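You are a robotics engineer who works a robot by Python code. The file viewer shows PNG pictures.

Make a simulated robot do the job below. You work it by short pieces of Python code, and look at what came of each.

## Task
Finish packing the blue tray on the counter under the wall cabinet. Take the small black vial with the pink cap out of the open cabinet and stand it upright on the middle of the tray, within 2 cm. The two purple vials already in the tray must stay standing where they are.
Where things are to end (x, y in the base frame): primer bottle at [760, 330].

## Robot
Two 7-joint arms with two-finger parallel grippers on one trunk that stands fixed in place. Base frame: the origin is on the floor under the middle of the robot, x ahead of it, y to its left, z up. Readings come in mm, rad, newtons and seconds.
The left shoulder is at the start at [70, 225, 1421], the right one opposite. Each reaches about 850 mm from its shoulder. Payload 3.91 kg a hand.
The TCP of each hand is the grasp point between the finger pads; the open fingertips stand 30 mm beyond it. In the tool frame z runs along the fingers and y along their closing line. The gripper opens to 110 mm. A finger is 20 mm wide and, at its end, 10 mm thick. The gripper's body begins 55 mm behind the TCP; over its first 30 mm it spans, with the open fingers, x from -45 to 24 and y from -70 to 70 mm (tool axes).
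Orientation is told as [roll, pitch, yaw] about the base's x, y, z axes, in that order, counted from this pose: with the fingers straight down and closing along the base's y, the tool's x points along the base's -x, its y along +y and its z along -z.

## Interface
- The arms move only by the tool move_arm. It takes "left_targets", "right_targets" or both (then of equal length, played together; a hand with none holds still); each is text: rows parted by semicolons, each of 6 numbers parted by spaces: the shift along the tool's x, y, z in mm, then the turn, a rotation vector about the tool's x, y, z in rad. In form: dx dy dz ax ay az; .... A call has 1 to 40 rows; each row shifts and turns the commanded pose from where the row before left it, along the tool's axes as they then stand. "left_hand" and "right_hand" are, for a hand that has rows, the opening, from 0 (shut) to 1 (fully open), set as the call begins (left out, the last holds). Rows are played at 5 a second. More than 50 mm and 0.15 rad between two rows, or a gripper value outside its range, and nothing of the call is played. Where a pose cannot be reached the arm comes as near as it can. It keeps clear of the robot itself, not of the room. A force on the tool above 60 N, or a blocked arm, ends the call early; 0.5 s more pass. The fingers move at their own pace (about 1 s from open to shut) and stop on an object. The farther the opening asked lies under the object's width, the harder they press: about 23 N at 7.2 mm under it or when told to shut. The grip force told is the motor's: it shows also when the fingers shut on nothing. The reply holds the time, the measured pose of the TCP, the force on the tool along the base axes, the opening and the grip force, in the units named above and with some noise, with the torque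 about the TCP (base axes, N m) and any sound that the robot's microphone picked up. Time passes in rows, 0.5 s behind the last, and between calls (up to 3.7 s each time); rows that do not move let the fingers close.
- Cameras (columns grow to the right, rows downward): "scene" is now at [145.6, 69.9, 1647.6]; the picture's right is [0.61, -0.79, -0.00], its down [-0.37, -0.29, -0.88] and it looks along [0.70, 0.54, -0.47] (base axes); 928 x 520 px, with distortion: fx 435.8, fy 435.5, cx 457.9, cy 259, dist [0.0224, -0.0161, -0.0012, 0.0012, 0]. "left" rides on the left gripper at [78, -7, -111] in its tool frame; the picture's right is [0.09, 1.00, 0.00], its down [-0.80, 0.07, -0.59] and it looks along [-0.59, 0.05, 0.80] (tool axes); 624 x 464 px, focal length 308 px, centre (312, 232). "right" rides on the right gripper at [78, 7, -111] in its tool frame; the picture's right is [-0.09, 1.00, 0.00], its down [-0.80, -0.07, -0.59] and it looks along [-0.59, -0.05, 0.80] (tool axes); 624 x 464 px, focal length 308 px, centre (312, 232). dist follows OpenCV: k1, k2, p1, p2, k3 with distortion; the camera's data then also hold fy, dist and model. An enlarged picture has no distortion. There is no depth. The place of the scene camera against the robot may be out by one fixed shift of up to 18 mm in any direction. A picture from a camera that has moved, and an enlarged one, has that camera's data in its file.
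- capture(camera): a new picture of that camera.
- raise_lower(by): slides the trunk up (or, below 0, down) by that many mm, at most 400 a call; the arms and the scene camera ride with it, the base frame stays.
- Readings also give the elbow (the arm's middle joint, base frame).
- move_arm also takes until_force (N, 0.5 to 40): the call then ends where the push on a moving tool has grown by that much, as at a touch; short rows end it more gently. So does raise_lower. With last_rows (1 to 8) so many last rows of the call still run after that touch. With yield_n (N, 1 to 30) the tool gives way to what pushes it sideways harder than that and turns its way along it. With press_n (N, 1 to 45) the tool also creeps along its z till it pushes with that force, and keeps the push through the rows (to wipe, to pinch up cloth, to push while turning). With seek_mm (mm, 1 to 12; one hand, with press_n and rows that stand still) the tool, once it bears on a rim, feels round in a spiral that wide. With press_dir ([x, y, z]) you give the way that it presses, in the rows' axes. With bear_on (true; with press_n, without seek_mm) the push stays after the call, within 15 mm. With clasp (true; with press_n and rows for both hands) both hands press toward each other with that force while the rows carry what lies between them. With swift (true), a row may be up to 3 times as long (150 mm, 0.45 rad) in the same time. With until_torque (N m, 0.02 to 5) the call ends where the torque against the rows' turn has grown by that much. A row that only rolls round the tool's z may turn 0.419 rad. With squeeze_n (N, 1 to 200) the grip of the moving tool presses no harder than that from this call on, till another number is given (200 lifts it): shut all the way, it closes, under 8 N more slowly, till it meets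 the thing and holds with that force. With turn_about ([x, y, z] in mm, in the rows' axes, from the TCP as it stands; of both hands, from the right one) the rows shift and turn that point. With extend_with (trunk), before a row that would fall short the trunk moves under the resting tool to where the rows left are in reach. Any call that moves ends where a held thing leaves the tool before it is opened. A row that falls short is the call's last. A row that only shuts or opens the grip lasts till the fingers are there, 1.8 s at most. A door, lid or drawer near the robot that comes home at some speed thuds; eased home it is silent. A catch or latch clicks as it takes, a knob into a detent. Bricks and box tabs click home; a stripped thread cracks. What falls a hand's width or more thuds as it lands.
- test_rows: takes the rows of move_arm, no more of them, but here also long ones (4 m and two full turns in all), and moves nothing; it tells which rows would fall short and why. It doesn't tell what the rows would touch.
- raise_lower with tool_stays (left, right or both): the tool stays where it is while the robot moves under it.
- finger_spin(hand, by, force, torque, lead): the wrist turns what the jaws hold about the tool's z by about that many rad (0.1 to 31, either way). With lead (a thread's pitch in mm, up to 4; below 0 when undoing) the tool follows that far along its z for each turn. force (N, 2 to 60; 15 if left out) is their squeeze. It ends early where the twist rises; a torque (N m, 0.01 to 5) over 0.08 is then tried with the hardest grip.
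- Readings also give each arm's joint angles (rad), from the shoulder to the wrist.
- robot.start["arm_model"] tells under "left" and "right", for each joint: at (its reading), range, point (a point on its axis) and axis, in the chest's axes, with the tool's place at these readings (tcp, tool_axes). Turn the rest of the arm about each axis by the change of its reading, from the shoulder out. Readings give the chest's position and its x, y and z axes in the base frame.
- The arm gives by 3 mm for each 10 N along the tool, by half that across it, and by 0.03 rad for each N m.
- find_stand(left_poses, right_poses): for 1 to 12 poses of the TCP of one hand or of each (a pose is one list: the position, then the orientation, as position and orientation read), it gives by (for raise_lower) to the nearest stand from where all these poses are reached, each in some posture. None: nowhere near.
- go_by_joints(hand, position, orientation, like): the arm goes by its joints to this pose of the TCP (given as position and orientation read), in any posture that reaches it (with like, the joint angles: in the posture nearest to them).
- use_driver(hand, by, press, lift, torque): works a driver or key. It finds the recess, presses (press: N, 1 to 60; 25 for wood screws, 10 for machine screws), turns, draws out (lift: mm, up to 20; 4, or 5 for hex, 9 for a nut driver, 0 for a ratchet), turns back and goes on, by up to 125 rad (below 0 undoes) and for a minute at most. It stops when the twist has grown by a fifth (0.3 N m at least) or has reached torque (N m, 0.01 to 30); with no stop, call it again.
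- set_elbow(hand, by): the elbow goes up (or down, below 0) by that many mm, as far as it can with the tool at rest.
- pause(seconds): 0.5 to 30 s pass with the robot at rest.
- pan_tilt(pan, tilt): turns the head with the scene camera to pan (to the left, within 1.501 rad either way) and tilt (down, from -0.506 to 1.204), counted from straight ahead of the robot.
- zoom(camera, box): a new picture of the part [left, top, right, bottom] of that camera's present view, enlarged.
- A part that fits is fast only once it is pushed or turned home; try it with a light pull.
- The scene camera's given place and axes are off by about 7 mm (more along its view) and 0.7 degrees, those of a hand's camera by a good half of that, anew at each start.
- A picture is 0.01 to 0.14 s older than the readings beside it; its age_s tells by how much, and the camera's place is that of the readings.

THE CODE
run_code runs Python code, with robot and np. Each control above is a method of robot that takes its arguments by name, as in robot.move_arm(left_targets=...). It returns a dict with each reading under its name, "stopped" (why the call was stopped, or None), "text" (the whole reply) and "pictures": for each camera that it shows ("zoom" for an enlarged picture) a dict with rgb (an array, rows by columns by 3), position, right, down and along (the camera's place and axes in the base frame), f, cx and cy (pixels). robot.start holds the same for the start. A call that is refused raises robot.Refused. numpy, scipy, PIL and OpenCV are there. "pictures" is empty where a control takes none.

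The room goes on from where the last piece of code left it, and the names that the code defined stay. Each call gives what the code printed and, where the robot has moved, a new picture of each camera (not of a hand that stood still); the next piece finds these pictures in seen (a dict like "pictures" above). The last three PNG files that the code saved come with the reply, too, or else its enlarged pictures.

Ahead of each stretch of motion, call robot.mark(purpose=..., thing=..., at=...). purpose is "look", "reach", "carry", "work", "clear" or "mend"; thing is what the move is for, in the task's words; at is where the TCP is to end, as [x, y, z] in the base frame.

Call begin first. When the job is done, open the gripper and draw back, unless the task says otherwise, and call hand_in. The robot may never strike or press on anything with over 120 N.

Request:
begin()

```text
The code runs in /workdir/runs/start0.
clock: 0.0
left_position: [193.7, 478.6, 1410.0]
left_orientation: [0.0, 0.001, 0.001]
left_ft_force: [-0.4, 0.3, -0.4]
left_moment: [0.04, 0.02, 0.04]
left_gripper_width: 110.2
left_gripper_force: 0.0
left_joint angles: [2.405, -0.188, 1.197, 2.126, 1.459, 0.953, 2.552]
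left_elbow: [264.9, 186.3, 1645.9]
right_position: [429.3, -224.3, 1411.9]
right_orientation: [-0.003, 0.002, 0.001]
right_ft_force: [0.0, -0.5, 0.9]
right_moment: [0.0, -0.01, -0.02]
right_gripper_width: 110.3
right_gripper_force: 0.0
right_joint angles: [-0.325, 2.553, 0.754, 1.847, -1.414, 0.916, 2.473]
right_elbow: [167.1, -380.3, 1659.5]
trunk travel left (down, up): [-916.0, 24.0]
chest position: [3.4, 0.6, 1420.8]
chest axes: [[1.0, 0.0, -0.0029], [0.0, 1.0, -0.0002], [0.0029, 0.0002, 1.0]]
head pan, tilt: [0.653, 0.489]
at 0 s; pictures: scene, right, left
```

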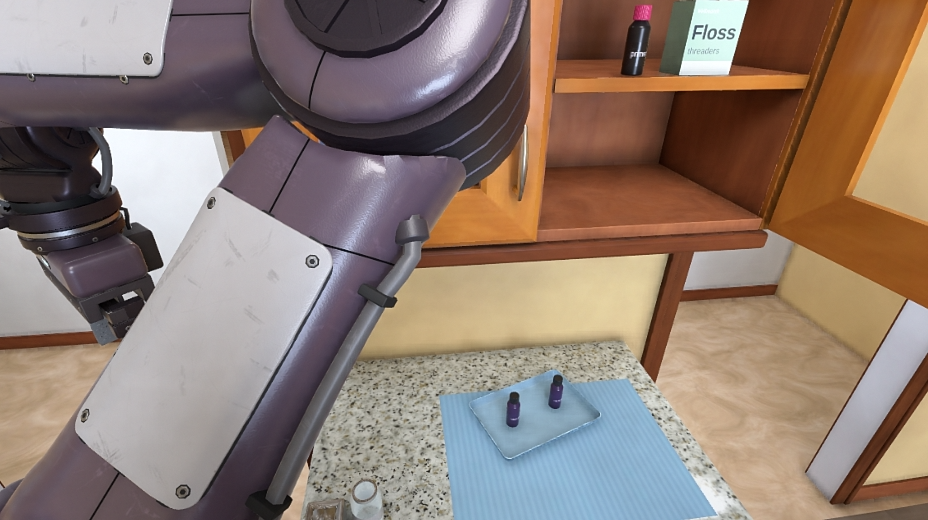

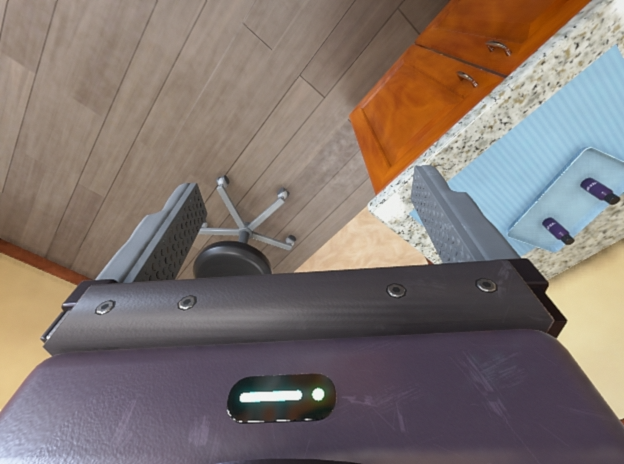

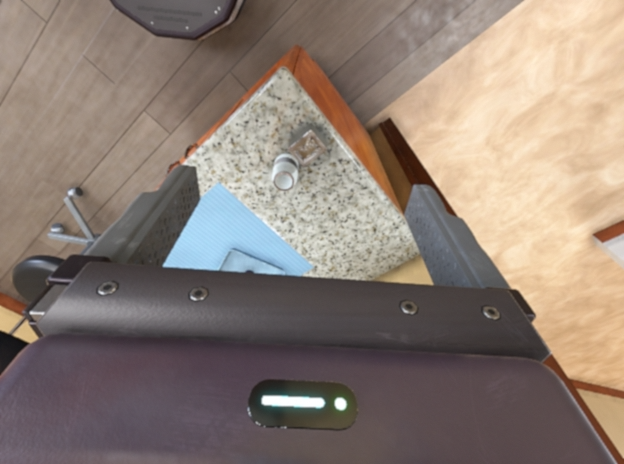

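```python
s=robot.start
print(s.keys())
for k,v in s['pictures'].items():
    print(k,{a:b for a,b in v.items() if a!='rgb'})
print(s['arm_model'])
z1=robot.zoom(camera='scene',box=[560,0,800,135])
z2=robot.zoom(camera='scene',box=[440,345,680,480])
print(z1['text'])
```

```text
dict_keys(['stopped', 'text', 'clock', 'left_position', 'left_orientation', 'left_ft_force', 'left_moment', 'left_gripper_width', 'left_gripper_force', 'left_joint angles', 'left_elbow', 'right_position', 'right_orientation', 'right_ft_force', 'right_moment', 'right_gripper_width', 'right_gripper_force', 'right_joint angles', 'right_elbow', 'trunk travel left (down, up)', 'chest position', 'chest axes', 'head pan, tilt', 'pictures', 'arm_model'])
scene {'position': array([ 145.6,   69.9, 1647.6]), 'right': array([ 0.6079, -0.794 , -0.0016]), 'down': array([-0.3748, -0.2851, -0.8822]), 'along': array([ 0.7   ,  0.5368, -0.4709]), 'f': 435.8, 'cx': 457.9, 'cy': 259.0, 'fy': 435.5, 'dist': array([ 0.0224, -0.0161, -0.0012,  0.0012,  0.    ]), 'model': 'radial', 'age_s': 0.044}
right {'position': array([ 351.3, -216.5, 1522.9]), 'right': array([8.770e-02, 9.962e-01, 9.000e-04]), 'down': array([ 0.8021, -0.0712,  0.5929]), 'along': array([ 0.5907, -0.0512, -0.8052]), 'f': 308.5, 'cx': 312.0, 'cy': 232.0, 'age_s': 0.049}
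left {'position': array([ 114.6,  470.5, 1521.8]), 'right': array([-8.850e-02,  9.961e-01,  1.000e-04]), 'down': array([0.8017, 0.0711, 0.5934]), 'along': array([ 0.5911,  0.0526, -0.8049]), 'f': 308.5, 'cx': 312.0, 'cy': 232.0, 'age_s': 0.05}
{'left': {'at': [2.40489, -0.18797, 1.19782, 2.12494, 1.45927, 0.95225, 2.55167], 'range': [[-1.15192, 2.96706], [-0.40143, 2.56563], [-2.56563, 2.56563], [0.03491, 2.51327], [-1.46608, 1.46608], [-2.00713, 2.00713], [-3.00197, 3.00197]], 'point': [[65.8, 154.7, 0.4], [65.8, 224.7, 0.4], [125.1, 207.9, 66.1], [260.1, 186.9, 226.8], [133.7, 443.1, 224.2], [184.6, 477.1, 180.9], [184.9, 477.1, 125.9]], 'axis': [[0.0, -1.0, -0.0002], [-0.7426, -0.0001, 0.6697], [-0.6579, 0.1869, -0.7295], [-0.7371, -0.3582, 0.573], [-0.4783, -0.3224, -0.8169], [-0.5564, 0.8309, -0.0021], [-0.0042, -0.0003, 1.0]], 'slides': [False, False, False, False, False, False, False], 'tcp': [185.4, 477.1, -9.1], 'tool_axes': [[-1.0, -0.0001, -0.0042], [-0.0001, 1.0, 0.0003], [0.0042, 0.0003, -1.0]]}, 'right': {'at': [-0.32498, 2.55429, 0.75311, 1.84621, -1.41459, 0.91595, 2.47366], 'range': [[-1.15192, 2.96706], [-0.40143, 2.56563], [-2.56563, 2.56563], [0.03491, 2.51327], [-1.46608, 1.46608], [-2.00713, 2.00713], [-3.00197, 3.00197]], 'point': [[65.8, -155.3, 0.4], [65.8, -225.3, 0.3], [89.6, -275.2, 71.4], [161.1, -380.2, 239.8], [372.9, -188.7, 229.8], [419.7, -225.5, 184.3], [420.0, -225.4, 129.3]], 'axis': [[0.0, -1.0, -0.0002], [-0.9486, -0.0001, 0.3164], [0.2634, -0.5543, 0.7895], [-0.5209, 0.6071, 0.6], [0.4744, -0.3785, 0.7948], [0.62, 0.7846, 0.0036], [0.0043, 0.0012, -1.0]], 'slides': [False, False, False, False, False, False, False], 'tcp': [420.6, -225.3, -5.7], 'tool_axes': [[-1.0, 0.0008, -0.0043], [0.0007, 1.0, 0.0012], [0.0043, 0.0012, -1.0]]}}
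3.86 times; it has an f, cx and cy of its own
at 0 s; pictures: 002_zoom.png, 003_zoom.png
```

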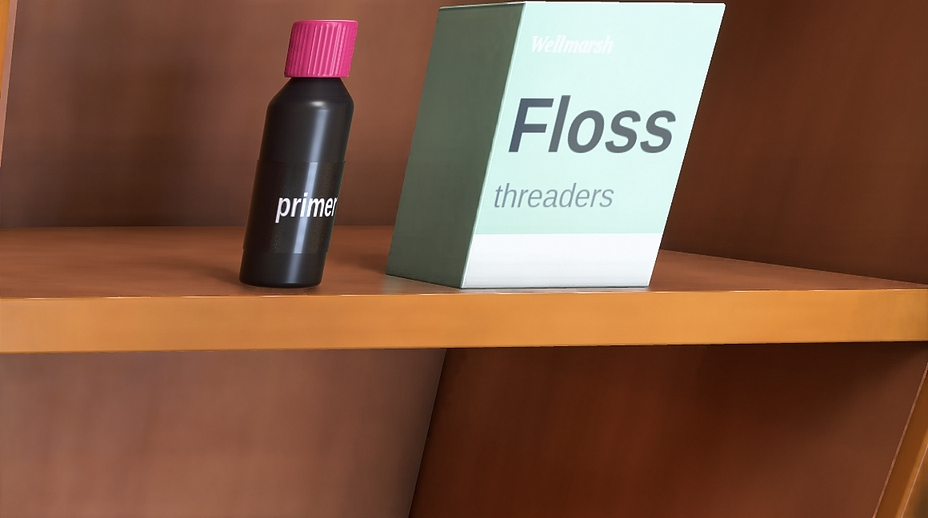

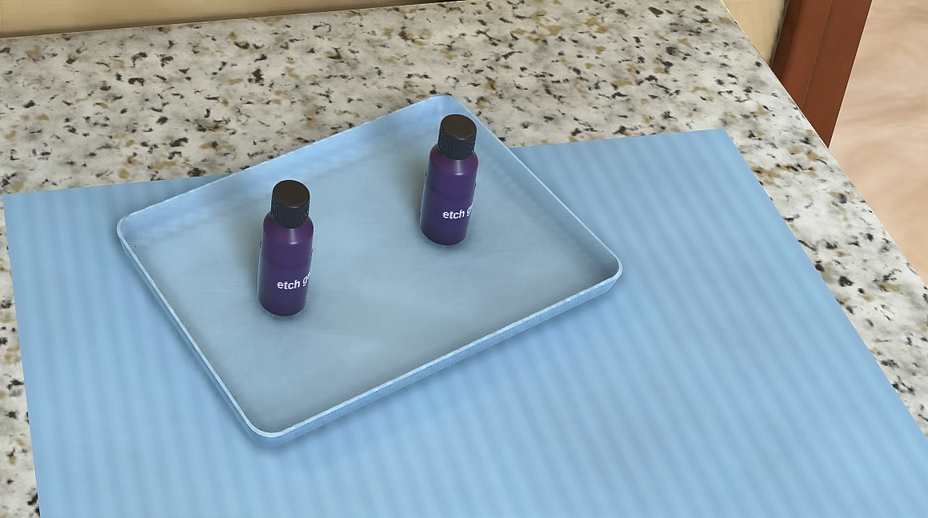

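```python
import cv2
from PIL import Image
from scipy.spatial.transform import Rotation as Rot
np.set_printoptions(precision=3,suppress=True)
def ray(p,u,v):
    if 'dist' in p and p['dist'] is not None:
        K=np.array([[p['f'],0,p['cx']],[0,p.get('fy',p['f']),p['cy']],[0,0,1]])
        x,y=cv2.undistortPoints(np.array([[[u,v]]],float),K,np.array(p['dist']))[0,0]
    else:
        x=(u-p['cx'])/p['f'];y=(v-p['cy'])/p.get('fy',p['f'])
    d=p['along']+x*p['right']+y*p['down']
    return np.array(p['position']),d/np.linalg.norm(d)
def onz(p,u,v,z):
    o,d=ray(p,u,v);return o+d*(z-o[2])/d[2]
def tri(*rs):
    A=np.zeros((3,3));b=np.zeros(3)
    for o,d in rs:
        M=np.eye(3)-np.outer(d,d);A+=M;b+=M@o
    x=np.linalg.solve(A,b)
    return x,[float(np.linalg.norm(np.cross(x-o,d))) for o,d in rs]
def proj(p,X):
    d=np.array(X)-p['position']
    x=d@p['right']/(d@p['along']);y=d@p['down']/(d@p['along'])
    if 'dist' in p and p['dist'] is not None:
        k1,k2,p1,p2,k3=p['dist'];r2=x*x+y*y;s=1+k1*r2+k2*r2*r2
        x,y=x*s+2*p1*x*y+p2*(r2+2*x*x),y*s+p1*(r2+2*y*y)+2*p2*x*y
    return np.array([p['cx']+p['f']*x,p['cy']+p.get('fy',p['f'])*y])
S0=s['pictures']['scene'];R0=s['pictures']['right'];L0=s['pictures']['left']
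Z1=z1['pictures']['zoom'];Z2=z2['pictures']['zoom']
Z3=robot.zoom(camera='right',box=[484,140,624,270])['pictures']['zoom']
Z4=robot.zoom(camera='left',box=[160,110,380,290])['pictures']['zoom']
Z5=robot.zoom(camera='scene',box=[290,400,500,520])['pictures']['zoom']
print({a:b for a,b in Z3.items() if a!='rgb'},Z3['rgb'].shape)
```

```text
{'position': array([ 351.3, -216.5, 1522.9]), 'right': array([0.088, 0.996, 0.001]), 'down': array([ 0.802, -0.071,  0.593]), 'along': array([ 0.591, -0.051, -0.805]), 'f': 1101.2, 'cx': -489.6, 'cy': 328.4, 'age_s': 0.049} (464, 624, 3)
at 0 s; pictures: 004_zoom.png, 005_zoom.png, 006_zoom.png
```

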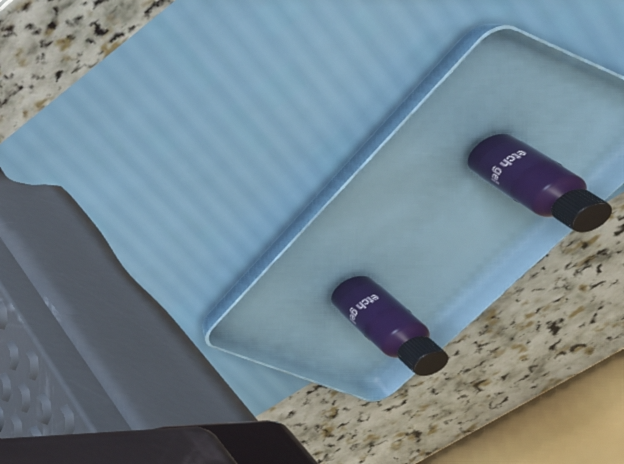

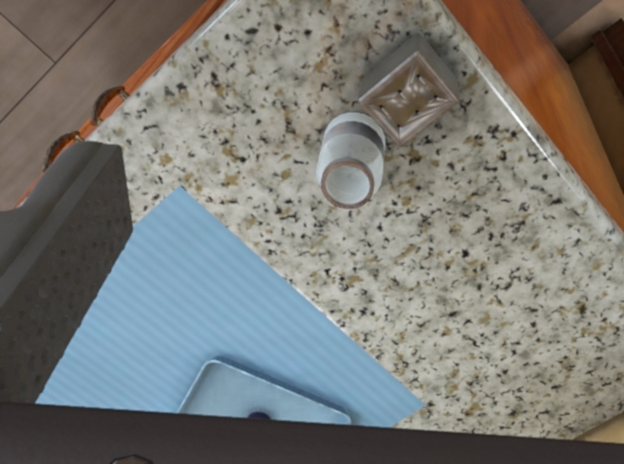

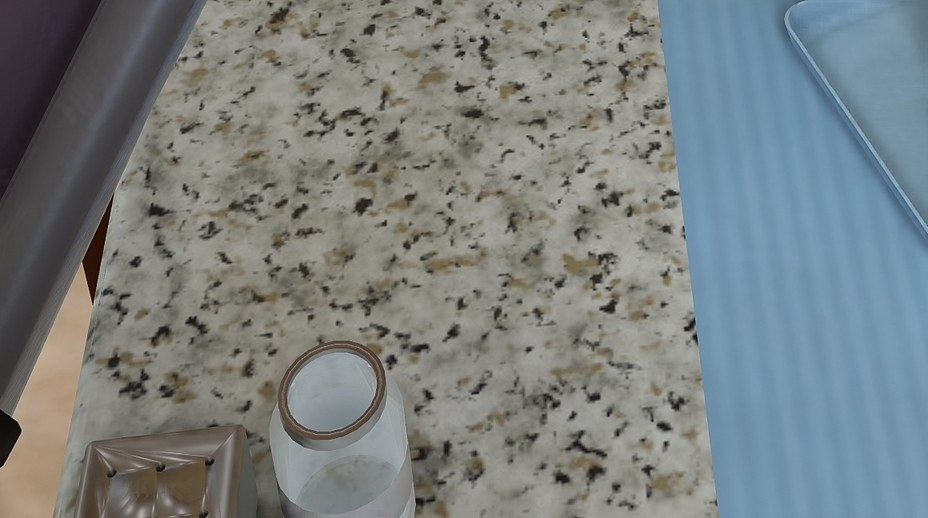

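```python
print('capL',tri(ray(Z2,291,192),ray(Z3,592,216)))
print('capR',tri(ray(Z2,459,125),ray(Z3,431,362)))
print('near corner',tri(ray(Z2,268,436),ray(Z3,499,27),ray(Z4,213,361)))
print('near corner RL',tri(ray(Z3,499,27),ray(Z4,213,361)))
print('right corner',tri(ray(Z2,621,270),ray(Z3,207,341)))
print('far corner',tri(ray(Z2,447,96),ray(Z3,378,400)))
print('left corner',tri(ray(Z2,119,226),ray(Z4,349,418)))
print('mat far left',tri(ray(Z2,3,195),ray(Z4,425,405)))
print('jar',tri(ray(Z5,333,390),ray(Z4,348,184)))
```

```text
capL (array([731.741, 376.434, 979.157]), [5.488694834363233, 5.488694834363371])
capR (array([835.897, 329.512, 976.333]), [4.667283855408559, 4.667283855408464])
near corner (array([628.47 , 318.268, 930.709]), [10.554795129142546, 4.713734408420422, 6.544034383036869])
near corner RL (array([627.006, 314.002, 927.049]), [1.5479288692002413, 1.5479288692000035])
right corner (array([864.59 , 235.119, 902.688]), [3.0549539023570427, 3.0549539023567185])
far corner (array([931.605, 375.9  , 903.918]), [3.7014002494310514, 3.7014002494308587])
left corner (array([677.761, 450.415, 949.519]), [7.38889413427622, 7.388894134275878])
mat far left (array([669.918, 525.921, 931.976]), [7.499141903448533, 7.49914190344866])
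jar (array([ 389.255,  443.589, 1010.365]), [8.651841083601145, 8.651841083600939])
at 0 s; pictures: none, as the robot has not moved
```

```python
for z in (880,900,915,930):
    c=[onz(Z2,*q,z) for q in [(265,441),(627,270),(447,92),(113,223)]]
    print(z,np.array(c)[:,:2].round().tolist(),np.mean(c,0), 'vials',onz(Z2,282,301,z-15),onz(Z2,443,231,z-15))
    c=[onz(Z3,*q,z) for q in [(497,21),(202,342),(378,405)]]
    print('  R',np.array(c)[:,:2].round().tolist(),(c[0]+c[2])/2,'vials',onz(Z3,490,156,z-15),onz(Z3,351,294,z-15))
    c=[onz(Z4,*q,z) for q in [(211,358),(353,417)]]
    print('  L',np.array(c)[:,:2].round().tolist())
# edge directions
def edir(p,a,b):
    A=onz(p,*a,1000);B=onz(p,*b,1000);d=B-A;return np.degrees(np.arctan2(d[1],d[0]))
print('counter back',edir(S0,(360,360),(620,340)))
print('mat back',edir(Z2,(3,195),(723,129)))
print('cab bottom front',edir(S0,(540,241),(760,229)))
print('cab rail',edir(S0,(420,267),(765,247)))
print('shelf front',edir(Z1,(0,298),(928,289)),edir(Z1,(0,353),(920,340)))
print('cab floor back',edir(S0,(548,168),(660,164)))
print('counter front R',edir(R0,(369,207),(610,10)))
for name,q in dict(ctr_back_r=(622,340),ctr_back_l=(360,360)).items(): print(name,onz(S0,*q,900))
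print(onz(R0,369,207,900),onz(R0,590,10,900),onz(L0,284,67,900),onz(L0,418,255,900))
```

```text
880 [[668.0, 346.0], [893.0, 239.0], [966.0, 389.0], [740.0, 497.0]] [816.818 367.783 880.   ] vials [763.665 392.49  865.   ] [868.85  342.218 865.   ]
  R [[647.0, 354.0], [880.0, 246.0], [954.0, 397.0]] [800.284 375.833 880.   ] vials [749.566 403.945 865.   ] [856.966 352.222 865.   ]
  L [[661.0, 300.0], [733.0, 451.0]]
900 [[654.0, 339.0], [873.0, 234.0], [944.0, 381.0], [725.0, 486.0]] [799.329 360.022 900.   ] vials [747.87  384.246 885.   ] [850.367 335.258 885.   ]
  R [[637.0, 337.0], [864.0, 232.0], [935.0, 378.0]] [786.317 357.406 900.   ] vials [737.459 385.083 885.   ] [841.594 334.933 885.   ]
  L [[644.0, 305.0], [714.0, 451.0]]
915 [[644.0, 333.0], [859.0, 231.0], [928.0, 375.0], [713.0, 478.0]] [786.213 354.201 915.   ] vials [736.023 378.063 900.   ] [836.504 330.039 900.   ]
  R [[630.0, 323.0], [851.0, 221.0], [921.0, 364.0]] [775.841 343.586 915.   ] vials [728.378 370.937 900.   ] [830.065 321.966 900.   ]
  L [[632.0, 309.0], [699.0, 452.0]]
930 [[634.0, 328.0], [844.0, 228.0], [912.0, 368.0], [702.0, 470.0]] [773.096 348.38  930.   ] vials [724.177 371.88  915.   ] [822.642 324.819 915.   ]
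  R [[624.0, 310.0], [839.0, 210.0], [907.0, 350.0]] [765.366 329.766 930.   ] vials [719.298 356.791 915.   ] [818.536 309.    915.   ]
  L [[619.0, 313.0], [685.0, 452.0]]
counter back -45.942459645620175
mat back -45.62493810348737
cab bottom front -45.910718908457376
cab rail -45.93574617854455
shelf front -48.39104107863228 -47.45511365317148
cab floor back -46.59796307549059
counter front R 131.8912145496261
ctr_back_r [1155.97   289.143  900.   ]
ctr_back_l [673.471 788.662 900.   ]
[ 746.986 -115.274  900.   ] [398.119 237.753 900.   ] [208.98  428.484 900.   ] [621.818 797.624 900.   ]
at 0 s; pictures: none, as the robot has not moved
```

```python
a=np.radians(44.1);n=np.array([np.cos(a),np.sin(a),0]);t=np.array([-np.sin(a),np.cos(a),0])
def onn(p,u,v,D):
    o,d=ray(p,u,v);return o+d*(D-o@n)/(d@n)
def C(X): return np.array([X@n,X@t,X[2]]).round(1)
print('counter back',C(onz(S0,622,340,920)),C(onz(S0,360,360,920)))
print('counter front',C(onz(R0,369,207,920)),C(onz(L0,284,67,920)),C(onz(L0,418,255,920)))
for D in (980,995,1010):
    B=onn(S0,660,164,D);print('D',D,'floor back right',C(B))
    F=onz(S0,762,219,B[2]);print(' floor front right',C(F),C(onz(S0,540,230,B[2])))
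    Sb=onn(Z1,395,226,D);print(' shelf back',C(Sb))
    for Df in (F@n,F@n+15):
        Sf=onn(Z1,280,295,Df);print('  shelf front',C(Sf),C(onn(S0,556,79,Df)),C(onn(S0,808,75,Df)))
        V=onz(Z1,281,281,Sf[2]);print('  vial',C(V),V,'top',C(onn(Z1,325,22,V@n)),'box',C(onz(Z1,462,288,Sf[2])),C(onz(Z1,386,274,Sf[2])),C(onz(Z1,649,287,Sf[2])))
print('tray',C(np.array([760,330,920.])),'cam',C(S0['position']))
print('shoulders',C(np.array([70,225,1421.])),C(np.array([70,-225,1421.])))
print('hands',C(np.array(s['left_position'])),C(np.array(s['right_position'])))
```

```text
counter back [1007.9 -582.2  920. ] [1009.    93.7  920. ]
counter front [ 444.8 -596.1  920. ] [447.  165.4 920. ] [982.6 143.9 920. ]
D 980 floor back right [ 980.  -562.2 1396.5]
 floor front right [ 690.  -559.  1396.5] [ 692.2 -229.  1396.5]
 shelf back [ 980.  -519.9 1591.4]
  shelf front [ 690.  -322.1 1591.8] [ 690.  -229.7 1591.5] [ 690.  -552.1 1590.5]
  vial [ 732.  -342.7 1591.8] [ 764.139  263.271 1591.758] top [ 732.  -342.6 1667. ] box [ 702.5 -389.7 1591.8] [ 750.5 -390.  1591.8] [ 697.5 -450.9 1591.8]
  shelf front [ 705.  -329.6 1590.2] [ 705.  -234.7 1589.9] [ 705.  -566.1 1588.9]
  vial [ 748.1 -350.9 1590.2] [ 781.422  268.674 1590.197] top [ 748.1 -350.8 1667.5] box [ 717.9 -399.1 1590.2] [ 767.2 -399.4 1590.2] [ 712.7 -462.1 1590.2]
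D 995 floor back right [ 995.  -571.5 1391.9]
 floor front right [ 699.8 -568.2 1391.9] [ 702.  -232.2 1391.9]
 shelf back [ 995.  -528.4 1590.3]
  shelf front [ 699.8 -327.  1590.7] [ 699.8 -233.  1590.5] [ 699.8 -561.2 1589.5]
  vial [ 742.5 -348.  1590.7] [ 775.361  266.78  1590.744] top [ 742.5 -347.9 1667.3] box [ 712.5 -395.8 1590.7] [ 761.3 -396.1 1590.7] [ 707.4 -458.2 1590.7]
  shelf front [ 714.8 -334.5 1589.2] [ 714.8 -237.9 1588.9] [ 714.8 -575.2 1587.9]
  vial [ 758.6 -356.1 1589.2] [ 792.644  272.183 1589.184] top [ 758.6 -356.1 1667.9] box [ 727.8 -405.3 1589.2] [ 778.  -405.6 1589.2] [ 722.6 -469.3 1589.2]
D 1010 floor back right [1010.  -580.8 1387.3]
 floor front right [ 709.5 -577.4 1387.3] [ 711.8 -235.4 1387.3]
 shelf back [1010.  -536.9 1589.3]
  shelf front [ 709.5 -331.9 1589.7] [ 709.5 -236.2 1589.5] [ 709.5 -570.3 1588.4]
  vial [ 753.  -353.3 1589.7] [ 786.583  270.288 1589.731] top [ 753.  -353.2 1667.7] box [ 722.5 -401.9 1589.7] [ 772.2 -402.3 1589.7] [ 717.3 -465.4 1589.7]
  shelf front [ 724.5 -339.5 1588.2] [ 724.5 -241.2 1587.9] [ 724.5 -584.3 1586.8]
  vial [ 769.1 -361.4 1588.2] [ 803.865  275.691 1588.171] top [ 769.1 -361.4 1668.2] box [ 737.8 -411.4 1588.2] [ 788.9 -411.7 1588.2] [ 732.5 -476.6 1588.2]
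tray [ 775.4 -291.9  920. ] cam [ 153.2  -51.1 1647.6]
shoulders [ 206.8  112.9 1421. ] [-106.3 -210.3 1421. ]
hands [ 472.2  208.9 1410. ] [ 152.2 -459.8 1411.9]
at 0 s; pictures: none, as the robot has not moved
```

```python
robot.mark(purpose='look',thing='open cabinet and the black vial with the pink cap',at=list(s['left_position']))
r=robot.pan_tilt(pan=0.33,tilt=0.12)
print(r['text'])
```

```text
clock: 1.2
left_position: [193.7, 478.4, 1410.0]
left_orientation: [0.0, 0.001, 0.001]
left_ft_force: [0.1, 0.0, 0.2]
left_moment: [0.01, 0.0, -0.01]
left_gripper_width: 110.2
left_gripper_force: 0.1
left_joint angles: [2.405, -0.188, 1.197, 2.126, 1.459, 0.953, 2.552]
left_elbow: [264.9, 186.3, 1645.9]
right_position: [429.3, -224.4, 1411.8]
right_orientation: [-0.003, 0.002, 0.001]
right_ft_force: [0.6, -0.4, -0.4]
right_moment: [0.02, 0.01, 0.02]
right_gripper_width: 110.3
right_gripper_force: 0.0
right_joint angles: [-0.325, 2.555, 0.752, 1.847, -1.415, 0.916, 2.471]
right_elbow: [167.1, -380.3, 1659.5]
trunk travel left (down, up): [-916.0, 24.0]
chest position: [3.4, 0.7, 1420.8]
chest axes: [[1.0, 0.0, -0.0029], [0.0, 1.0, -0.0003], [0.0029, 0.0003, 1.0]]
head pan, tilt: [0.328, 0.12]
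at 1 s; pictures: scene
```

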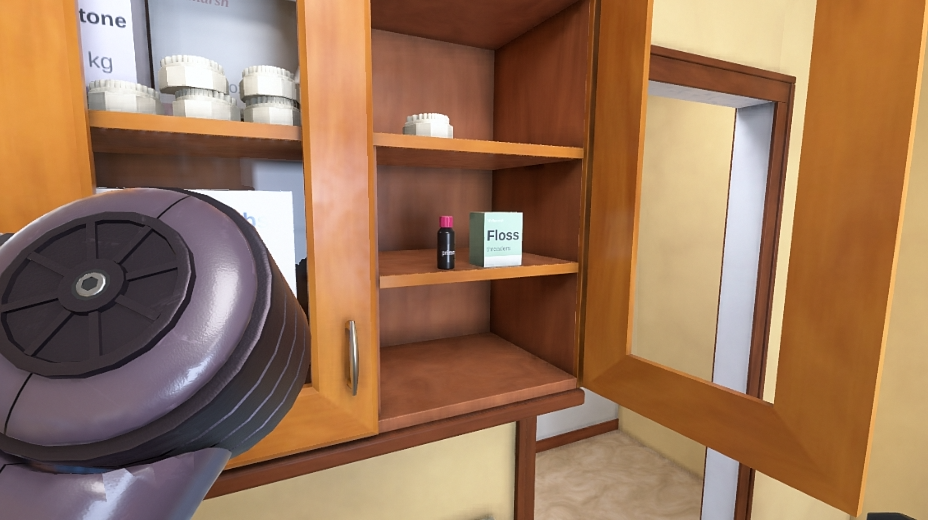

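```python
S1=seen['scene'];print({a:b for a,b in S1.items() if a!='rgb'})
Z6=robot.zoom(camera='scene',box=[370,180,590,304])['pictures']['zoom']
Z7=robot.zoom(camera='scene',box=[300,100,620,280])['pictures']['zoom']
Z8=robot.zoom(camera='scene',box=[300,290,620,470])['pictures']['zoom']
for nm,q in dict(upshelf_bot_l=(375,146),upshelf_top_l=(375,133),upshelf_bot_r=(582,159),shelf_top_l=(380,276),shelf_top_r=(577,262),floor_l=(380,419),floor_r=(576,378)).items(): print(nm,C(onn(S1,*q,700)))
print('door edge',C(onn(S1,378,434,682)),C(onn(S1,372,50,682)))
zb=onn(S1,378,434,682)[2]
print('open door',C(onz(S1,583,386,zb)),C(onz(S1,862,517,zb)))
print('handle',C(onn(S1,353,322,680)),C(onn(S1,355,394,680)))
```

```text
{'position': array([ 166.9,   38.7, 1690.7]), 'right': array([ 0.323, -0.947, -0.001]), 'down': array([-0.117, -0.039, -0.992]), 'along': array([ 0.939,  0.32 , -0.124]), 'f': 435.8, 'cx': 457.9, 'cy': 259.0, 'fy': 435.5, 'dist': array([ 0.022, -0.016, -0.001,  0.001,  0.   ]), 'model': 'radial', 'age_s': 0.024}
upshelf_bot_l [ 700.  -234.2 1763.9]
upshelf_top_l [ 700.  -234.6 1779.8]
upshelf_bot_r [ 700.  -565.8 1761.8]
shelf_top_l [ 700.  -236.6 1598.1]
shelf_top_r [ 700.  -563.1 1598. ]
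floor_l [ 700.  -232.1 1401.6]
floor_r [ 700.  -569.  1400.5]
door edge [ 682.  -224.3 1390.9] [ 682.  -228.8 1871.7]
open door [ 686.9 -573.  1390.9] [ 331.6 -605.3 1390.9]
handle [ 680.  -195.8 1546. ] [ 680.  -195.5 1452.4]
at 1 s; pictures: 009_zoom.png, 010_zoom.png, 011_zoom.png
```

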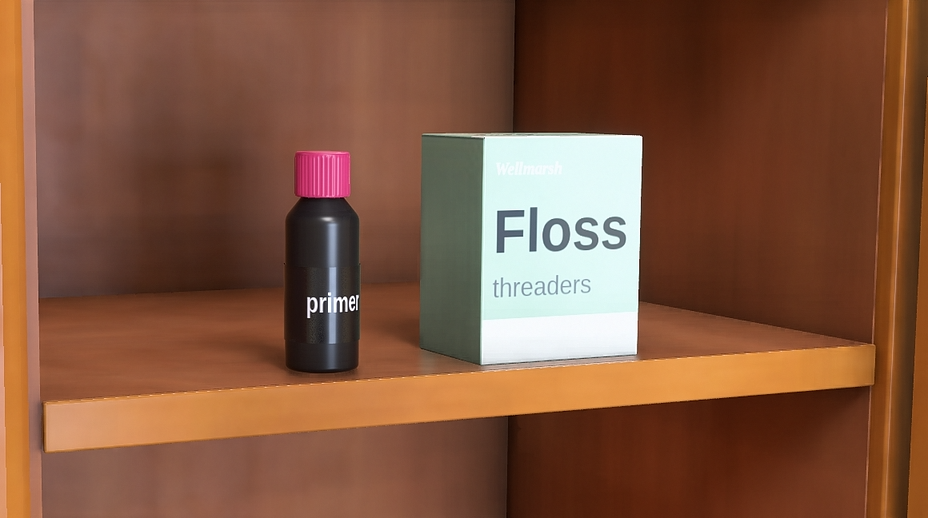

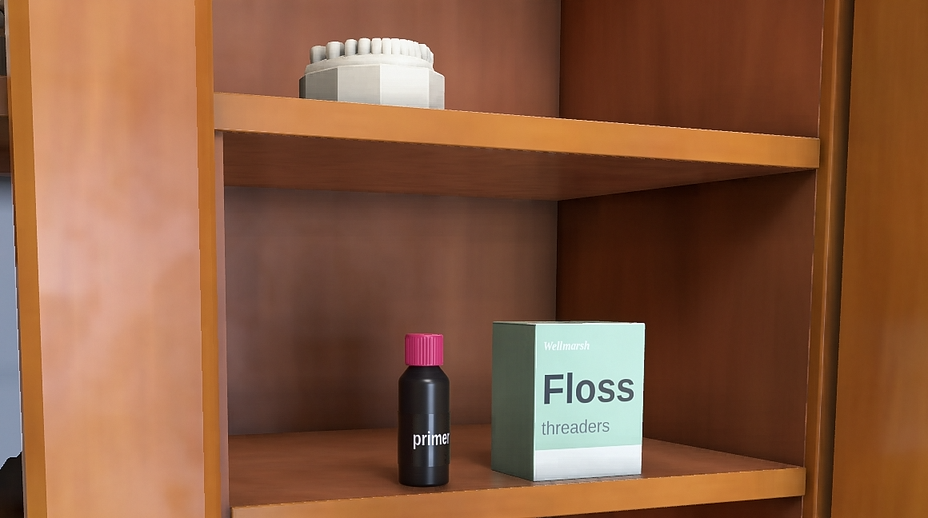

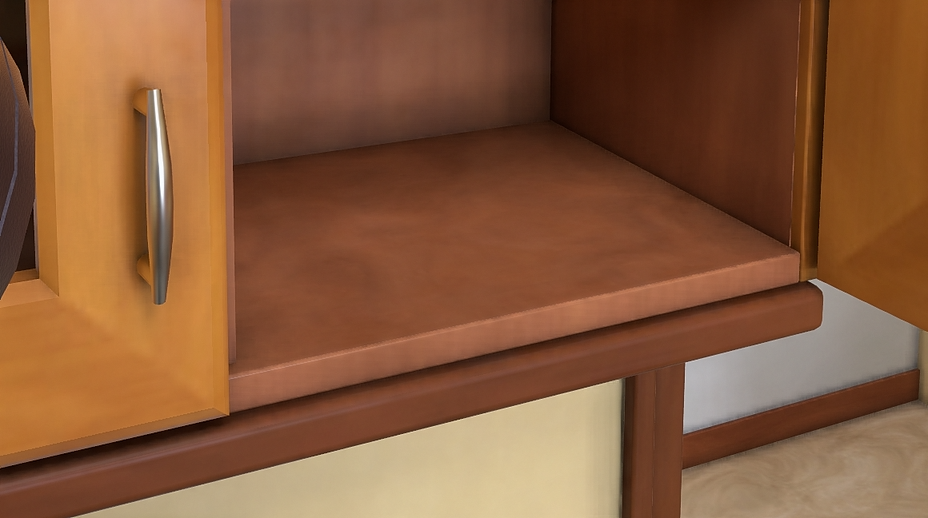

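```python
for nm,a_,b_ in [('cap top',(325.5,22),(323,153)),('cap bot front',(318,78),(322,198)),('box top front-left',(526,2),(483,138)),('box top front-right',(725,4),(642,136)),('box bot FL',(462,288),(481,364)),('box bot FR',(649,287),(637,355)),('box bot BL',(386,274),(420,348)),('box top BL',(440,8),(422,134))]:
    X,e=tri(ray(Z1,*a_),ray(Z6,*b_));print(nm,C(X),X,np.round(e,1))
X,e=tri(ray(S0,660,164),ray(Z8,551,121));print('floor back',C(X),e)
X,e=tri(ray(S0,537,241),ray(Z8,229,415));print('door corner',C(X),e)
X,e=tri(ray(S0,556,79),ray(Z6,45,403));print('shelf l',C(X),e)
X,e=tri(ray(S0,808,75),ray(Z6,874,345));print('shelf r',C(X),e)
Image.fromarray(S0['rgb'][110:370,0:220]).resize((880,1040),Image.LANCZOS).save('lh.png')
```

```text
cap top [ 806.4 -379.3 1670.3] [ 843.007  288.813 1670.311] [1.3 1.3]
cap bot front [ 794.7 -373.9 1653. ] [ 830.915  284.563 1653.042] [1.6 1.6]
box top front-left [ 782.3 -438.  1675.8] [ 866.586  229.85  1675.843] [1.6 1.6]
box top front-right [ 792.6 -519.5 1675.9] [ 930.702  178.5   1675.853] [1.6 1.6]
box bot FL [ 792.2 -443.4 1583.9] [ 877.434  232.904 1583.912] [1.8 1.8]
box bot FR [ 791.3 -518.2 1583.3] [ 928.85   178.545 1583.33 ] [1.7 1.7]
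box bot BL [ 845.1 -442.2 1584.2] [ 914.631  270.593 1584.154] [1.7 1.7]
box top BL [ 843.7 -442.  1676.5] [ 913.484  269.679 1676.457] [1.6 1.6]
floor back [1074.8 -618.  1370.5] [3.3714163614201196, 3.3714163614198815]
door corner [ 737.8 -239.9 1358.2] [1.3989739549747209, 1.3989739549749471]
shelf l [ 779.2 -258.3 1583.2] [1.4116996734337248, 1.4116996734335536]
shelf r [ 794.9 -648.7 1580.1] [1.1363092304825524, 1.1363092304822826]
at 1 s; pictures: lh.png
```

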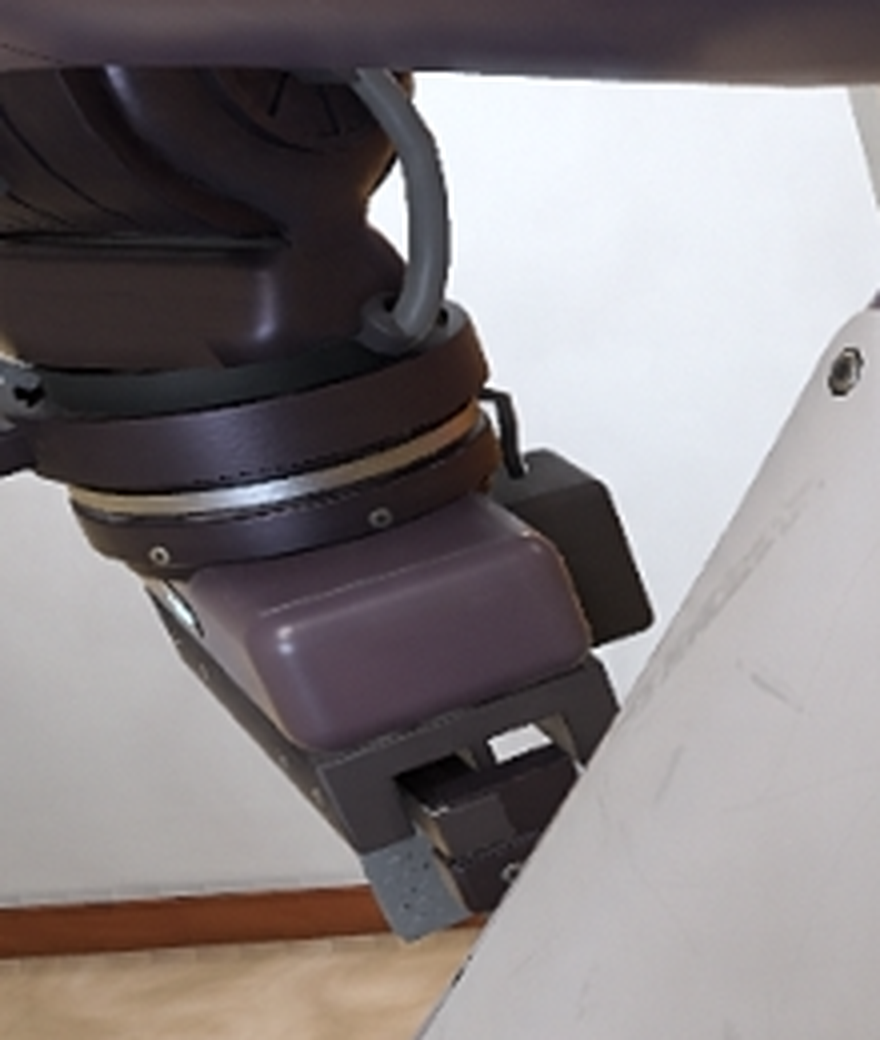

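```python
from scipy.optimize import least_squares
AM=s['arm_model']['left']
Rb=np.diag([-1.,1,-1])
def ori2R(o): return Rot.from_euler('xyz',o).as_matrix()@Rb
def R2ori(R): return Rot.from_matrix(R@Rb.T).as_euler('xyz')
def toolR(yaw,pitch):
    y=np.radians(yaw);p=np.radians(pitch)
    z=np.array([np.cos(y)*np.cos(p),np.sin(y)*np.cos(p),-np.sin(p)])
    x=np.array([np.cos(y)*np.sin(p),np.sin(y)*np.sin(p),np.cos(p)])
    return np.column_stack([x,np.cross(z,x),z])
def B(nn,tt,z): return nn*n+tt*t+np.array([0,0,z])
CH=np.array(s['chest position']);CA=np.array(s['chest axes']).T
def fk(q,dz=0):
    R=np.eye(3);T=np.zeros(3);pts=[]
    for i in range(7):
        p=np.array(AM['point'][i]);ax=np.array(AM['axis'][i]);ax/=np.linalg.norm(ax)
        pts.append(R@p+T)
        Ri=Rot.from_rotvec(ax*(q[i]-AM['at'][i])).as_matrix()
        T=R@(p-Ri@p)+T;R=R@Ri
    W=lambda p:CA@p+CH+[0,0,dz]
    return W(R@np.array(AM['tcp'])+T),CA@R@np.array(AM['tool_axes']).T,[W(p) for p in pts]
q0=np.array(s['left_joint angles']);print(fk(q0)[:2])
LIM=np.array(AM['range'])
def ik(P,R,qs,dz=0,w=0.5):
    def f(q):
        p,r_,_=fk(q,dz);return np.r_[p-P,200*Rot.from_matrix(r_@R.T).as_rotvec(),w*(q-qs)]
    o=least_squares(f,np.clip(qs,LIM[:,0]+.02,LIM[:,1]-.02),bounds=(LIM[:,0]+.01,LIM[:,1]-.01))
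    return o.x,np.linalg.norm(o.fun[:6])
for V in (B(745,-348,1645),B(805,-379,1640)):
  for yaw in (30,37,44):
    for pit in (10,15,20):
        R=toolR(yaw,pit);P=V-12*R[:,2]
        q,e=ik(P,R,q0,0)
        o=robot.find_stand(left_poses=[list(P)+list(R2ori(R))])
        print(C(V),yaw,pit,q.round(2),round(e,1),fk(q)[2][3].round(),o.get('by'))
print(o)
```

```text
(array([ 188.397,  477.505, 1410.985]), array([[-1.   , -0.002,  0.001],
       [-0.002,  1.   , -0.   ],
       [-0.001, -0.   , -1.   ]]))
[ 745. -348. 1645.] 30 10 [ 1.74 -0.39  0.51  0.75  1.04 -0.32  2.13] 0.0 [ 343.  120. 1485.] 0.0
[ 745. -348. 1645.] 30 15 [ 1.91 -0.39  0.8   0.6   1.08 -0.14  2.01] 0.0 [ 331.  124. 1528.] 0.0
[ 745. -348. 1645.] 30 20 [ 2.14 -0.36  1.45  0.51  0.99  0.32  1.7 ] 0.0 [ 311.  139. 1577.] 0.0
[ 745. -348. 1645.] 37 10 [ 1.87 -0.39  0.69  0.54  1.08 -0.04  2.16] 0.0 [ 335.  123. 1518.] 0.0
[ 745. -348. 1645.] 37 15 [ 2.07 -0.39  1.32  0.49  0.96  0.38  1.84] 0.0 [ 317.  129. 1561.] 0.0
[ 745. -348. 1645.] 37 20 [ 2.18 -0.3   1.74  0.38  0.86  0.68  1.62] 0.0 [ 311.  156. 1585.] None
[ 745. -348. 1645.] 44 10 [ 2.04 -0.39  1.34  0.43  0.9   0.58  1.89] 0.0 [ 321.  129. 1554.] 0.0
[ 745. -348. 1645.] 44 15 [ 2.13 -0.33  1.71  0.37  0.76  0.8   1.66] 0.0 [ 316.  147. 1573.] None
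[ 745. -348. 1645.] 44 20 [ 2.17 -0.26  2.01  0.3   0.57  1.    1.4 ] 0.0 [ 317.  167. 1580.] None
[ 805. -379. 1640.] 30 10 [ 2.05 -0.16  1.83  0.23  0.48  0.6   1.37] 0.0 [ 336.  195. 1556.] None
[ 805. -379. 1640.] 30 15 [ 2.04 -0.1   2.4   0.13  0.02  0.83  0.72] 1.2 [ 343.  210. 1545.] None
[ 805. -379. 1640.] 30 20 [ 2.06 -0.09  2.5   0.12  0.    0.88  0.64] 9.9 [ 341.  212. 1549.] None
[ 805. -379. 1640.] 37 10 [ 2.   -0.14  2.19  0.12  0.    0.85  0.9 ] 4.3 [ 346.  200. 1535.] None
[ 805. -379. 1640.] 37 15 [ 2.03 -0.13  2.29  0.12  0.    0.89  0.83] 11.6 [ 344.  202. 1541.] None
[ 805. -379. 1640.] 37 20 [ 2.05 -0.12  2.38  0.12  0.    0.93  0.77] 19.6 [ 342.  205. 1546.] None
[ 805. -379. 1640.] 44 10 [ 1.98 -0.16  2.09  0.12  0.    0.92  0.99] 17.0 [ 347.  194. 1532.] None
[ 805. -379. 1640.] 44 15 [ 2.01 -0.15  2.19  0.12  0.    0.95  0.93] 23.6 [ 345.  196. 1537.] None
[ 805. -379. 1640.] 44 20 [ 2.03 -0.14  2.28  0.12  0.    0.98  0.87] 30.9 [ 343.  199. 1542.] None
{'stopped': None, 'text': 'by: None', 'by': None, 'pictures': {}}
at 1 s; pictures: scene
```

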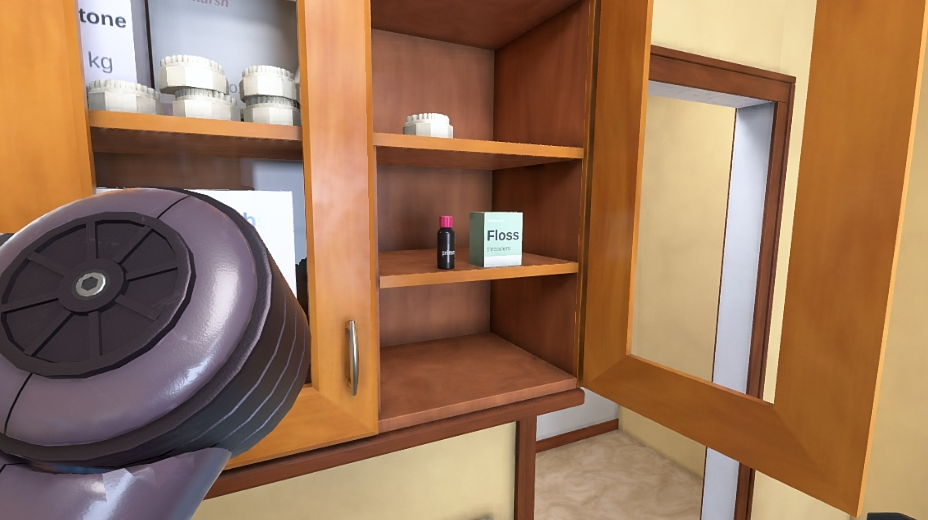

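```python
def corr(p,rv,tv,sh=np.zeros(3)):
    M=np.column_stack([p['right'],p['down'],p['along']]);M2=M@Rot.from_rotvec(rv).as_matrix()
    q=dict(p);q['position']=p['position']+M@tv+sh;q['right'],q['down'],q['along']=M2.T;return q
cams=dict(S0=(S0,'s'),S1=(S1,'s'),Z1=(Z1,'s'),Z2=(Z2,'s'),Z5=(Z5,'s'),Z6=(Z6,'s'),Z7=(Z7,'s'),Z8=(Z8,'s'),R0=(R0,'r'),Z3=(Z3,'r'),L0=(L0,'l'),Z4=(Z4,'l'))
obs={
'capL':[('Z2',291,192),('Z3',592,216)],'capR':[('Z2',459,125),('Z3',431,362)],
'tn':[('Z2',268,436),('Z3',499,27),('Z4',213,361)],'tr':[('Z2',621,270),('Z3',207,341)],'tf':[('Z2',447,96),('Z3',378,400)],'tl':[('Z2',119,226),('Z4',349,418)],
'mat':[('Z2',3,195),('Z4',425,405)],'jar':[('Z5',333,390),('Z4',348,184)],
'top':[('Z1',325.5,22),('Z6',323,153)],'bTFL':[('Z1',526,2),('Z6',483,138)],'bTFR':[('Z1',725,4),('Z6',642,136)],'bBFL':[('Z1',462,288),('Z6',481,364)],'bBFR':[('Z1',649,287),('Z6',637,355)],'bBBL':[('Z1',386,274),('Z6',420,348)],'bTBL':[('Z1',440,8),('Z6',422,134)],
'fb':[('S0',660,164),('Z8',551,121)],'dc':[('S0',537,241),('Z8',229,415)],'sl':[('S0',556,79),('Z6',45,403)],'sr':[('S0',808,75),('Z6',874,345)],'ffr':[('S0',762,219),('Z8',800,252)]}
names=list(obs)
X0=np.array([tri(*[ray(cams[c][0],u,v) for c,u,v in obs[k]])[0] for k in names])
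def unpack(x):
    cc={}
    for k,(p,w) in cams.items():
        i={'s':0,'r':6,'l':12}[w];cc[k]=corr(p,x[i:i+3]*1e-3,x[i+3:i+6],x[18:21] if w=='s' else np.zeros(3))
    return cc,dict(zip(names,x[21:].reshape(-1,3)))
def res(x,wall):
    cc,P=unpack(x);r_=[]
    for k in names:
        for c,u,v in obs[k]: r_+=list((proj(cc[c],P[k])-[u,v])/(1.5 if c[0]=='Z' else 1))
    r_+=list(x[:21]/np.array([7,7,7,4,4,6,4,4,4,2.5,2.5,3,4,4,4,2.5,2.5,3,7,7,7]))
    T=np.array([P[k] for k in('tn','tr','tf','tl')])
    r_+=list((T[:,2]-T[:,2].mean())/1)+list((T.mean(0)[:2]-[760,330])/4)+list((T[0]+T[2]-T[1]-T[3])/2)
    r_+=[(P['capL'][2]-P['capR'][2]),P['sl'][2]-P['sr'][2],P['bBFL'][2]-P['sl'][2],P['bBFR'][2]-P['sl'][2],P['bBBL'][2]-P['sl'][2],P['fb'][2]-P['ffr'][2]]
    for a_,b_ in (('bTFL','bBFL'),('bTFR','bBFR'),('bTBL','bBBL')): r_+=list((P[a_]-P[b_])[:2]/.3)
    if wall: r_+=[(onz(cc['S0'],622,340,P['mat'][2])@n-P['fb']@n-15)/10]
    return np.array(r_)
for wall in (0,1):
    o=least_squares(res,np.r_[np.zeros(21),X0.ravel()],args=(wall,))
    cc,P=unpack(o.x);print(wall,o.cost,o.x[:21].round(1))
    for k in names: print(' ',k,P[k].round(1),C(P[k]))
xcal=o.x[:21].copy()
```

```text
0 12.926808102251558 [ -1.5   5.1  -5.9   0.3   1.2  -8.    1.8   2.8  -1.    0.5  -0.7   0.5
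  -1.3  -0.8   0.2  -0.4   1.5   0.1 -10.4  -5.9  -0.9]
  capL [712.3 356.3 995. ] [ 759.5 -239.9  995. ]
  capR [811.2 308.7 995.1] [ 797.4 -342.8  995.1]
  tn [624.  312.6 931.4] [ 665.6 -209.8  931.4]
  tr [832.7 213.8 930.8] [ 746.8 -425.9  930.8]
  tf [898.1 349.9 930.7] [ 888.4 -373.7  930.7]
  tl [688.8 448.4 931.2] [ 806.7 -157.3  931.2]
  mat [678.  524.4 916.4] [851.9 -95.2 916.4]
  jar [391.2 440.9 994.6] [587.8  44.3 994.6]
  top [ 780.2  261.3 1670.5] [ 742.1 -355.3 1670.5]
  bTFL [ 808.4  207.7 1676.1] [ 725.  -413.4 1676.1]
  bTFR [ 859.3  157.7 1676.4] [ 726.9 -484.7 1676.4]
  bBFL [ 808.4  207.6 1590.7] [ 725.  -413.5 1590.7]
  bBFR [ 859.3  157.6 1590.3] [ 726.8 -484.8 1590.3]
  bBBL [ 846.9  243.5 1590.3] [ 777.7 -414.5 1590.3]
  bTBL [ 846.9  243.5 1676.4] [ 777.7 -414.5 1676.4]
  fb [1145.8  280.4 1382.8] [1018.  -596.  1382.8]
  dc [ 641.5  307.  1380.6] [ 674.3 -226.  1380.6]
  sl [ 675.1  319.7 1590.2] [ 707.3 -240.2 1590.2]
  sr [ 928.    71.3 1589.9] [ 716.  -594.6 1589.9]
  ffr [ 925.6   65.6 1382.8] [ 710.4 -597.  1382.8]
1 13.25700152663361 [ -1.9   5.6  -5.7   0.2   1.5 -11.1   2.    2.4  -0.9   0.3  -0.7   0.4
  -1.2  -0.7   0.1  -0.3   1.3  -0.1  -8.7  -4.2  -1.2]
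  capL [712.6 356.3 994.5] [ 759.7 -240.1  994.5]
  capR [811.5 308.6 994.6] [ 797.5 -343.1  994.6]
  tn [624.1 312.5 930.9] [ 665.7 -209.9  930.9]
  tr [832.9 213.5 930.3] [ 746.7 -426.3  930.3]
  tf [898.4 349.7 930.2] [ 888.5 -374.1  930.2]
  tl [689.  448.6 930.7] [ 806.9 -157.3  930.7]
  mat [678.3 524.7 915.7] [852.3 -95.2 915.7]
  jar [390.8 441.  994.6] [587.5  44.7 994.6]
  top [ 761.2  255.2 1670.5] [ 724.2 -346.4 1670.5]
  bTFL [ 788.1  203.  1676. ] [ 707.3 -402.7 1676. ]
  bTFR [ 837.5  154.5 1676.3] [ 708.9 -471.9 1676.3]
  bBFL [ 788.2  203.  1593. ] [ 707.2 -402.7 1593. ]
  bBFR [ 837.5  154.4 1592.6] [ 708.9 -472.  1592.6]
  bBBL [ 825.6  237.8 1592.7] [ 758.4 -403.8 1592.7]
  bTBL [ 825.6  237.8 1676.3] [ 758.4 -403.8 1676.3]
  fb [1104.7  270.8 1394.2] [ 981.7 -574.3 1394.2]
  dc [ 625.6  299.3 1389.3] [ 657.5 -220.4 1389.3]
  sl [ 659.2  312.1 1592.5] [ 690.6 -234.6 1592.5]
  sr [ 904.    70.4 1592.2] [ 698.2 -578.5 1592.2]
  ffr [ 893.6   64.7 1394.1] [ 686.8 -575.4 1394.1]
at 1 s; pictures: none, as the robot has not moved
```

```python
Vest=B(733,-351,1642)
Rg=toolR(38,15)
hdir=np.array([np.cos(np.radians(38)),np.sin(np.radians(38)),0])
Ppre=Vest-150*hdir+[0,0,8]
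qp,e=ik(Ppre,Rg,q0);print(Ppre,C(Ppre),qp,e)
for u in np.linspace(0,1,11):
    q=q0+(qp-q0)*u;p,R,pts=fk(q)
    print(round(u,1),C(p),'z',R[:,2].round(2),'x',R[:,0].round(2),'wrist',C(pts[5]),'elbow',C(pts[3]))
R_0=ori2R(r['left_orientation']);print(Rot.from_matrix(Rg@R_0.T).as_rotvec())
```

```text
[ 652.45   165.693 1650.   ] [ 583.8 -335.1 1650. ] [ 2.274 -0.357  1.542  0.045  1.456  0.769  2.274] 37.936679206568655
0.0 [ 467.6  211.8 1411. ] z [ 0. -0. -1.] x [-1. -0. -0.] wrist [ 467.5  212.1 1601. ] elbow [ 320.2  -49.1 1646.8]
0.1 [ 518.9  213.1 1457.6] z [-0.06  0.16 -0.99] x [-0.98  0.18  0.09] wrist [ 506.7  183.7 1644.9] elbow [ 319.   -54.7 1643.4]
0.2 [ 569.4  195.6 1505.1] z [-0.09  0.31 -0.95] x [-0.92  0.34  0.2 ] wrist [ 540.1  141.3 1684.8] elbow [ 317.7  -60.1 1639.8]
0.3 [ 615.5  159.9 1550.8] z [-0.08  0.46 -0.88] x [-0.82  0.48  0.32] wrist [ 565.4   86.8 1718.9] elbow [ 316.3  -65.5 1636.1]
0.4 [ 653.7  107.7 1592.2] z [-0.03  0.59 -0.81] x [-0.69  0.58  0.45] wrist [ 580.2   23.1 1745.7] elbow [ 314.9  -70.8 1632.3]
0.5 [ 680.9   41.7 1627.1] z [ 0.05  0.69 -0.72] x [-0.53  0.63  0.57] wrist [ 583.2  -46.6 1764.1] elbow [ 313.3  -76.  1628.4]
0.6 [ 694.7  -34.7 1653.8] z [ 0.15  0.76 -0.63] x [-0.35  0.64  0.69] wrist [ 573.4 -118.6 1773.6] elbow [ 311.7  -81.2 1624.5]
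0.7 [ 693.1 -117.3 1671.1] z [ 0.28  0.79 -0.54] x [-0.17  0.6   0.78] wrist [ 550.6 -189.1 1774.2] elbow [ 309.9  -86.2 1620.4]
0.8 [ 675.5 -201.6 1678.5] z [ 0.41  0.79 -0.46] x [-0.    0.51  0.86] wrist [ 515.5 -254.5 1766.2] elbow [ 308.1  -91.2 1616.3]
0.9 [ 641.9 -282.9 1676. ] z [ 0.55  0.74 -0.39] x [0.15 0.38 0.92] wrist [ 469.4 -311.4 1750.4] elbow [ 306.2  -96.1 1612.1]
1.0 [ 593.5 -356.8 1664.2] z [ 0.68  0.66 -0.34] x [0.26 0.21 0.94] wrist [ 414.5 -356.9 1727.9] elbow [ 304.1 -100.9 1607.8]
[ 1.559  0.538 -2.035]
at 1 s; pictures: none, as the robot has not moved
```

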